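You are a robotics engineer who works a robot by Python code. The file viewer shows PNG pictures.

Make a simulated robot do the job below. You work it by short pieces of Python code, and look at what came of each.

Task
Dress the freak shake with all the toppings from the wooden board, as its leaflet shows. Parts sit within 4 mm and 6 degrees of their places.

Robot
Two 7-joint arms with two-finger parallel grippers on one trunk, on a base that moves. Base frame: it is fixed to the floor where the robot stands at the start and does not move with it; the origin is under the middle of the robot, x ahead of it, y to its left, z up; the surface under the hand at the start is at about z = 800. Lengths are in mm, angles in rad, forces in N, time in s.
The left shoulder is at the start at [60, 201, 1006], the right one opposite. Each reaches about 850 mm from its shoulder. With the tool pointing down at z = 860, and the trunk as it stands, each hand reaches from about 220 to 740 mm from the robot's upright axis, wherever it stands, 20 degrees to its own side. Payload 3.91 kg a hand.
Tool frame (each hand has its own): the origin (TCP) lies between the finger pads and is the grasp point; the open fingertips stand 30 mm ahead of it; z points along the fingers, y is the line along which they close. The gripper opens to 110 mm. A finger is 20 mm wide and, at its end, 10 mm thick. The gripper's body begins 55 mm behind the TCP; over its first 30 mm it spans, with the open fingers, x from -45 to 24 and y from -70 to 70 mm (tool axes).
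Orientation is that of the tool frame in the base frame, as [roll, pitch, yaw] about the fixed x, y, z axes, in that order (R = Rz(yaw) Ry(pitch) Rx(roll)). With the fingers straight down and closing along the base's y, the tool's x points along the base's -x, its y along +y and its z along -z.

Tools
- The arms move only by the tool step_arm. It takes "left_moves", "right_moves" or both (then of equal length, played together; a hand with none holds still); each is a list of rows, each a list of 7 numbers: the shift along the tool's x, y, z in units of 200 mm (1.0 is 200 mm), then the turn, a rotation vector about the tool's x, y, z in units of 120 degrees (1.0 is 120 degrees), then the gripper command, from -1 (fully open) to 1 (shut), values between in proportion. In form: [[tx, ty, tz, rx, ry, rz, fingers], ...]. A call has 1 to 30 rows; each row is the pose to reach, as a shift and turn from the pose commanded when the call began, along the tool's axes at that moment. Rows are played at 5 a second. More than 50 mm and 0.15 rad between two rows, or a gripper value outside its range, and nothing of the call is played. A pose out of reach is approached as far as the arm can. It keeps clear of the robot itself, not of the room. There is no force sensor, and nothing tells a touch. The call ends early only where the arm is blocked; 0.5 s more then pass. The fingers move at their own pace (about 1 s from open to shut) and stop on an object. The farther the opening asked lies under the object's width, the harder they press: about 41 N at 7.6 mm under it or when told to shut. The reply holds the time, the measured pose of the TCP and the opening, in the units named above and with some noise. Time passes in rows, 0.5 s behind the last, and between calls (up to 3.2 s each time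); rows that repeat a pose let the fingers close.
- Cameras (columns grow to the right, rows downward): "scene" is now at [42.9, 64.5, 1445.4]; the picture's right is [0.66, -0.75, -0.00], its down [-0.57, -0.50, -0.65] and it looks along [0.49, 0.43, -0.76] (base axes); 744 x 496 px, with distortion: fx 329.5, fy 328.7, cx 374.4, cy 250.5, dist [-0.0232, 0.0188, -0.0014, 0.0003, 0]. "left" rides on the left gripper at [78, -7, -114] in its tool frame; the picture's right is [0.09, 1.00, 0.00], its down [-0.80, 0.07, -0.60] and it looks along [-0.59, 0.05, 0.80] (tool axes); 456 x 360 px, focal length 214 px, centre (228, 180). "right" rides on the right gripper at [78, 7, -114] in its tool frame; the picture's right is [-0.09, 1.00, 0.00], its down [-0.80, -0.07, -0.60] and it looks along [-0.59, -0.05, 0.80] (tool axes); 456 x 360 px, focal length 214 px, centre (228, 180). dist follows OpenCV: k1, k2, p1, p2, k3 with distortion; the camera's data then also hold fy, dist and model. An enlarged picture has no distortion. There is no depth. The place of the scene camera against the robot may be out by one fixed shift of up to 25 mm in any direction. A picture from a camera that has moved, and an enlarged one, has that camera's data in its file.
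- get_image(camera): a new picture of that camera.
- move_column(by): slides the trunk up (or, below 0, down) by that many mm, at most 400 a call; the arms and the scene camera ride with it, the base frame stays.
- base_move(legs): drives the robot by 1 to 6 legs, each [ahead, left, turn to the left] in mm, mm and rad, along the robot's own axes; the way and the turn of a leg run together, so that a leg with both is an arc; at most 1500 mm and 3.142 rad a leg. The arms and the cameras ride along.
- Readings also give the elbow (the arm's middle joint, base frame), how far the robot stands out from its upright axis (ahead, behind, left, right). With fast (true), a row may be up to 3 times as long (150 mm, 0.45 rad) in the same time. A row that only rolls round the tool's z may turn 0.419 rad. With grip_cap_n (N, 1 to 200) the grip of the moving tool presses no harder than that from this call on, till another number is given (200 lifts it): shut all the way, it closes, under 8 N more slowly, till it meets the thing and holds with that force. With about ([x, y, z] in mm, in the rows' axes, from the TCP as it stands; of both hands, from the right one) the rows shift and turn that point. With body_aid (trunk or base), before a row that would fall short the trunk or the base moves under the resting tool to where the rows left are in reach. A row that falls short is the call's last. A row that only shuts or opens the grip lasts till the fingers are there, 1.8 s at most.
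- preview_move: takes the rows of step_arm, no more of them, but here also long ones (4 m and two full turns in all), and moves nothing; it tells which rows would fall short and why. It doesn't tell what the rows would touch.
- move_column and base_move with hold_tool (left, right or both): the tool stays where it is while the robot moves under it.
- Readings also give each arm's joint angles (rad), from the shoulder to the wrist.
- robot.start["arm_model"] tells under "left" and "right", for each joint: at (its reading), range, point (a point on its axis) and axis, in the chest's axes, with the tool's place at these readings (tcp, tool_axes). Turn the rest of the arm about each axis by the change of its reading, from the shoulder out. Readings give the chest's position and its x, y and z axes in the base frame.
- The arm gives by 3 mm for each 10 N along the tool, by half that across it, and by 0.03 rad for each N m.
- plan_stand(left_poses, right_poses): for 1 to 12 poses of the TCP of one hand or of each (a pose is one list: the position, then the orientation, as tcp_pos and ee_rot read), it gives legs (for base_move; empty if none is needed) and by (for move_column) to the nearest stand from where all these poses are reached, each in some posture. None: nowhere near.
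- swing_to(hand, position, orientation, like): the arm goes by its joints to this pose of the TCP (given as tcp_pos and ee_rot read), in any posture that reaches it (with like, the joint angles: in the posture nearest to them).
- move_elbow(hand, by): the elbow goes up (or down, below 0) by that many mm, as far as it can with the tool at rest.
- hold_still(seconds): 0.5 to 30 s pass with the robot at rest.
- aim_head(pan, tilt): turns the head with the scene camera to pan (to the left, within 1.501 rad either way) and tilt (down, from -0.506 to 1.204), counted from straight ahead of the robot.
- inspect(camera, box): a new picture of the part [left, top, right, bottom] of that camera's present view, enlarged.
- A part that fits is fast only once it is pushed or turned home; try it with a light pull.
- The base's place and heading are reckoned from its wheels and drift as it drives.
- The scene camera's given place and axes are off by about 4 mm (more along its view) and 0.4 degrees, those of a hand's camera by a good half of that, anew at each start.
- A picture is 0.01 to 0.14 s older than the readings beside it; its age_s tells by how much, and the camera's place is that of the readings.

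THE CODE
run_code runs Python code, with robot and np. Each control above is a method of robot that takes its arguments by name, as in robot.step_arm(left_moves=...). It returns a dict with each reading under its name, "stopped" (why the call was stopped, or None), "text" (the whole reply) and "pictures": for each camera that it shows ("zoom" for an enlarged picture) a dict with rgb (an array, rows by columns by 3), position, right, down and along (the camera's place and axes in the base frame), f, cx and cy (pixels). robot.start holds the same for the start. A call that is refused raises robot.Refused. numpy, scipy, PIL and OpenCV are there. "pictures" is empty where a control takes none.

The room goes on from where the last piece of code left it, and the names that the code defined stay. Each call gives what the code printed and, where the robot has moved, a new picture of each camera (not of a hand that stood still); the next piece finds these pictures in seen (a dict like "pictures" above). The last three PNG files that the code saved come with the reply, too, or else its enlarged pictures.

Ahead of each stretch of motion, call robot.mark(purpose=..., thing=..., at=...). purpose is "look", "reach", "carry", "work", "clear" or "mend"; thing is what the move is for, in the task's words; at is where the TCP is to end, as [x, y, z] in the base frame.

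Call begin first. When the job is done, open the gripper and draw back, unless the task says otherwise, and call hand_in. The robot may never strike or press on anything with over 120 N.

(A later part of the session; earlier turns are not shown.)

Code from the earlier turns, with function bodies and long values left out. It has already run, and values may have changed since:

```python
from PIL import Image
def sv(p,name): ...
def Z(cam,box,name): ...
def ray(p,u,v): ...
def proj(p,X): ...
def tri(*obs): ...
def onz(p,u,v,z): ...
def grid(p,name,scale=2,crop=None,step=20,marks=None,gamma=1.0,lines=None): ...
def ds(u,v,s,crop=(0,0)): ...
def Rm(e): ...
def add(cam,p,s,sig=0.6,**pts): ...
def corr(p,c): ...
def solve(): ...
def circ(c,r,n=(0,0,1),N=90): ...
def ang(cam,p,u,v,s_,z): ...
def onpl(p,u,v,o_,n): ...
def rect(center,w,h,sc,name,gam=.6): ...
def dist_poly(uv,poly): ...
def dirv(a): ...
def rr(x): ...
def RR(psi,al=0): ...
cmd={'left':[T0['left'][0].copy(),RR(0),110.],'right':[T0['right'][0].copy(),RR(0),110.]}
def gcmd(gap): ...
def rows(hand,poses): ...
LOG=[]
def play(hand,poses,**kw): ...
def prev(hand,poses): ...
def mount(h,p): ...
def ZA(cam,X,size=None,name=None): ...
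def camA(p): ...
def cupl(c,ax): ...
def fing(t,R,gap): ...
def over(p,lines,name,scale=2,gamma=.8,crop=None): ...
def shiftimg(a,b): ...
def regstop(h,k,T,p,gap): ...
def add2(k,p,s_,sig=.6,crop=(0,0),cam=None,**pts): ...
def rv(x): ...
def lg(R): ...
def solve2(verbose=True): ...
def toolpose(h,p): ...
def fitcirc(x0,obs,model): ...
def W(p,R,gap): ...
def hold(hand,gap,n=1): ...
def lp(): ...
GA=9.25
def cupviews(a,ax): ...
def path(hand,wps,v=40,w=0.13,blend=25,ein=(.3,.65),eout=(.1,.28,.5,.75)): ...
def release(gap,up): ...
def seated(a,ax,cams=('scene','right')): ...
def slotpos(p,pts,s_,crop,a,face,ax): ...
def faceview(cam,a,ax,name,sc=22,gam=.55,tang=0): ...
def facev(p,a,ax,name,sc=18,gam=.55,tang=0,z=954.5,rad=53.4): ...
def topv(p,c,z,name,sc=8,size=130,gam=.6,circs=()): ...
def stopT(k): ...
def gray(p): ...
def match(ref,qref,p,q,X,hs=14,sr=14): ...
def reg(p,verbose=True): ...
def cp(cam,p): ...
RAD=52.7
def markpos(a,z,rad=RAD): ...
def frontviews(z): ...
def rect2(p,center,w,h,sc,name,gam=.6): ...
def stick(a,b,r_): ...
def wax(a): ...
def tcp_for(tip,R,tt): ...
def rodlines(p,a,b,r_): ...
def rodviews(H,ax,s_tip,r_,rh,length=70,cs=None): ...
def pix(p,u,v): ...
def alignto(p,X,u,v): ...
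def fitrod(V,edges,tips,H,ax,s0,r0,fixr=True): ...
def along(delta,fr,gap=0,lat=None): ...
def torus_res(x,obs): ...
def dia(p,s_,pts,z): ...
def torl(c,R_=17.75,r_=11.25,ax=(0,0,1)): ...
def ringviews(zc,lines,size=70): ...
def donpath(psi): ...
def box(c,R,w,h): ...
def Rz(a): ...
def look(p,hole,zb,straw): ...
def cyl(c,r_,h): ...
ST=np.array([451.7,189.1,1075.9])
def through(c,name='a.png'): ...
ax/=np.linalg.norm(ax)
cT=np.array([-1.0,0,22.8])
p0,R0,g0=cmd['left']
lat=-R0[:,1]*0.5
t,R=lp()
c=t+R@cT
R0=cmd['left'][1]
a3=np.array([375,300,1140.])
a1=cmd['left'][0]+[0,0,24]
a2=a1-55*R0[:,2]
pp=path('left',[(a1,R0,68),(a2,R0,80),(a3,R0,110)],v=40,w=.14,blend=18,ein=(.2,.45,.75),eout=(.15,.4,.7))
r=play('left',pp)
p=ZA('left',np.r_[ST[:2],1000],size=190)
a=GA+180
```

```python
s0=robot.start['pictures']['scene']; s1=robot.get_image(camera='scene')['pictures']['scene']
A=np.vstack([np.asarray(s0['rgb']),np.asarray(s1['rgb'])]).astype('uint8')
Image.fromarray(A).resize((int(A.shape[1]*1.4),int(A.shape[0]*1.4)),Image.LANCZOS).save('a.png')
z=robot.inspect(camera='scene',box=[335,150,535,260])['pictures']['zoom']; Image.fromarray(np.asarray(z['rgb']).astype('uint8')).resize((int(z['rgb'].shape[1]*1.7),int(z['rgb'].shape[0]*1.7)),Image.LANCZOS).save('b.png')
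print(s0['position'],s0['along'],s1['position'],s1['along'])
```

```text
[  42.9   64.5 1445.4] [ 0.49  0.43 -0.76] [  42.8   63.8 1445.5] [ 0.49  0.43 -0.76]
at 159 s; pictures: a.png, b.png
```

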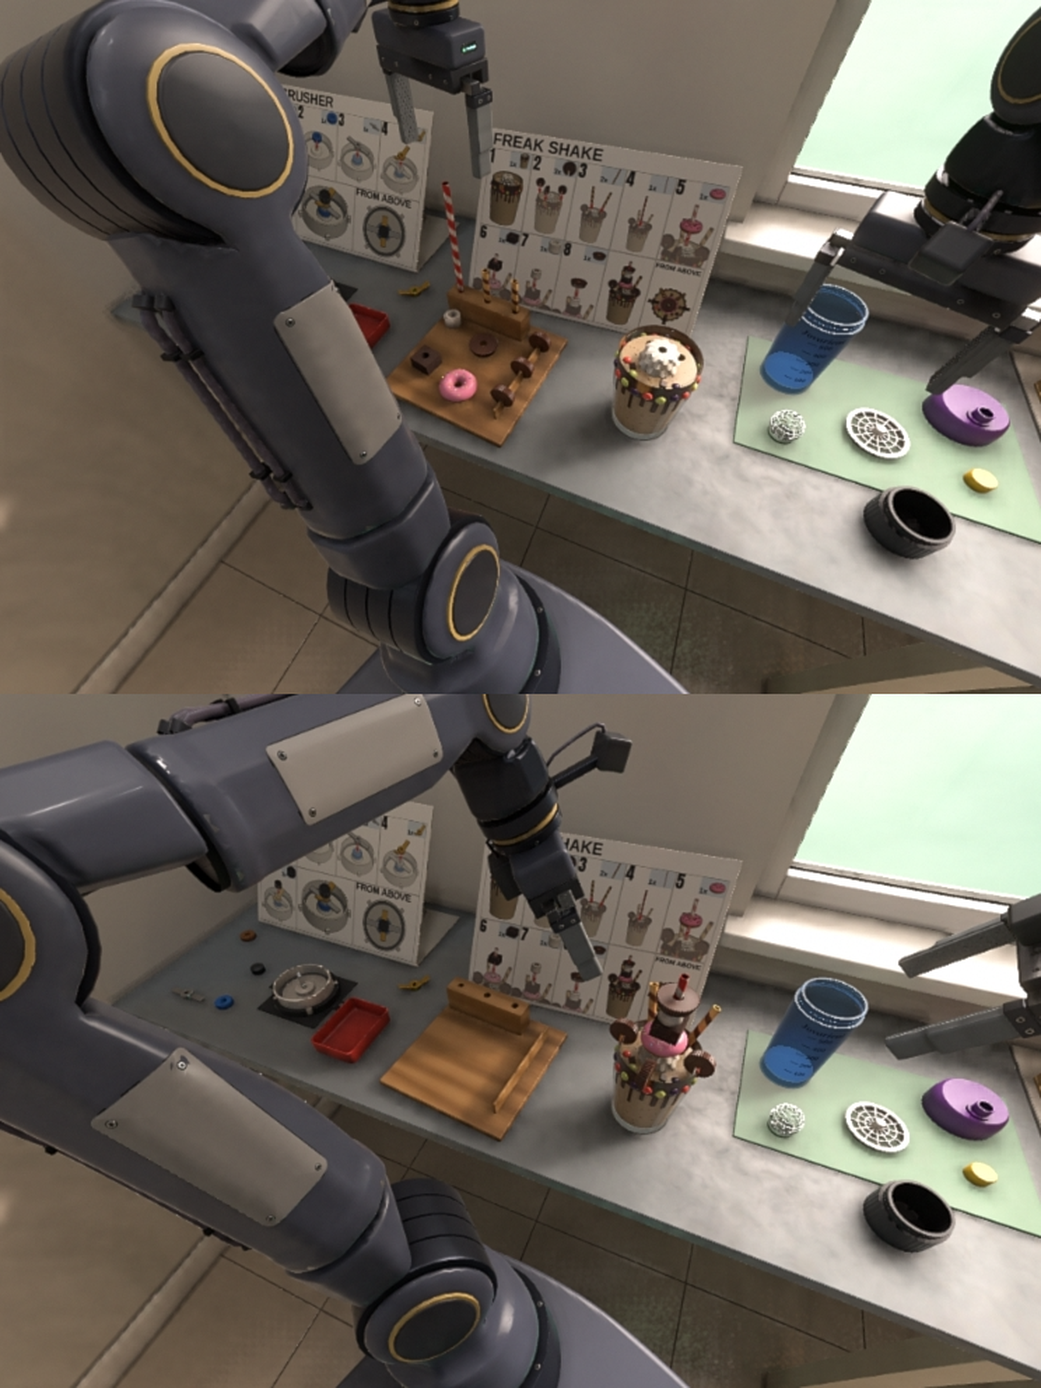

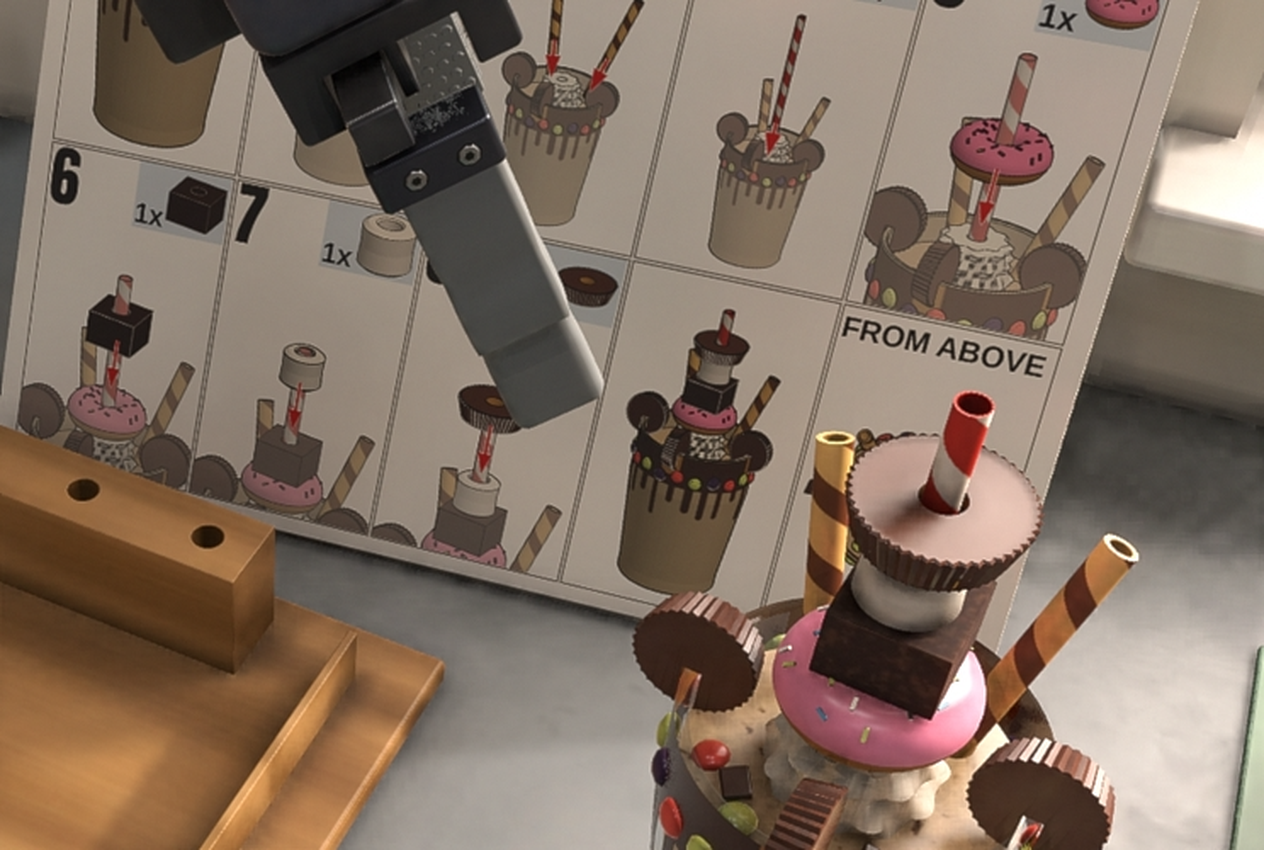

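Request:
hand_in()

```text
Handed in.
```

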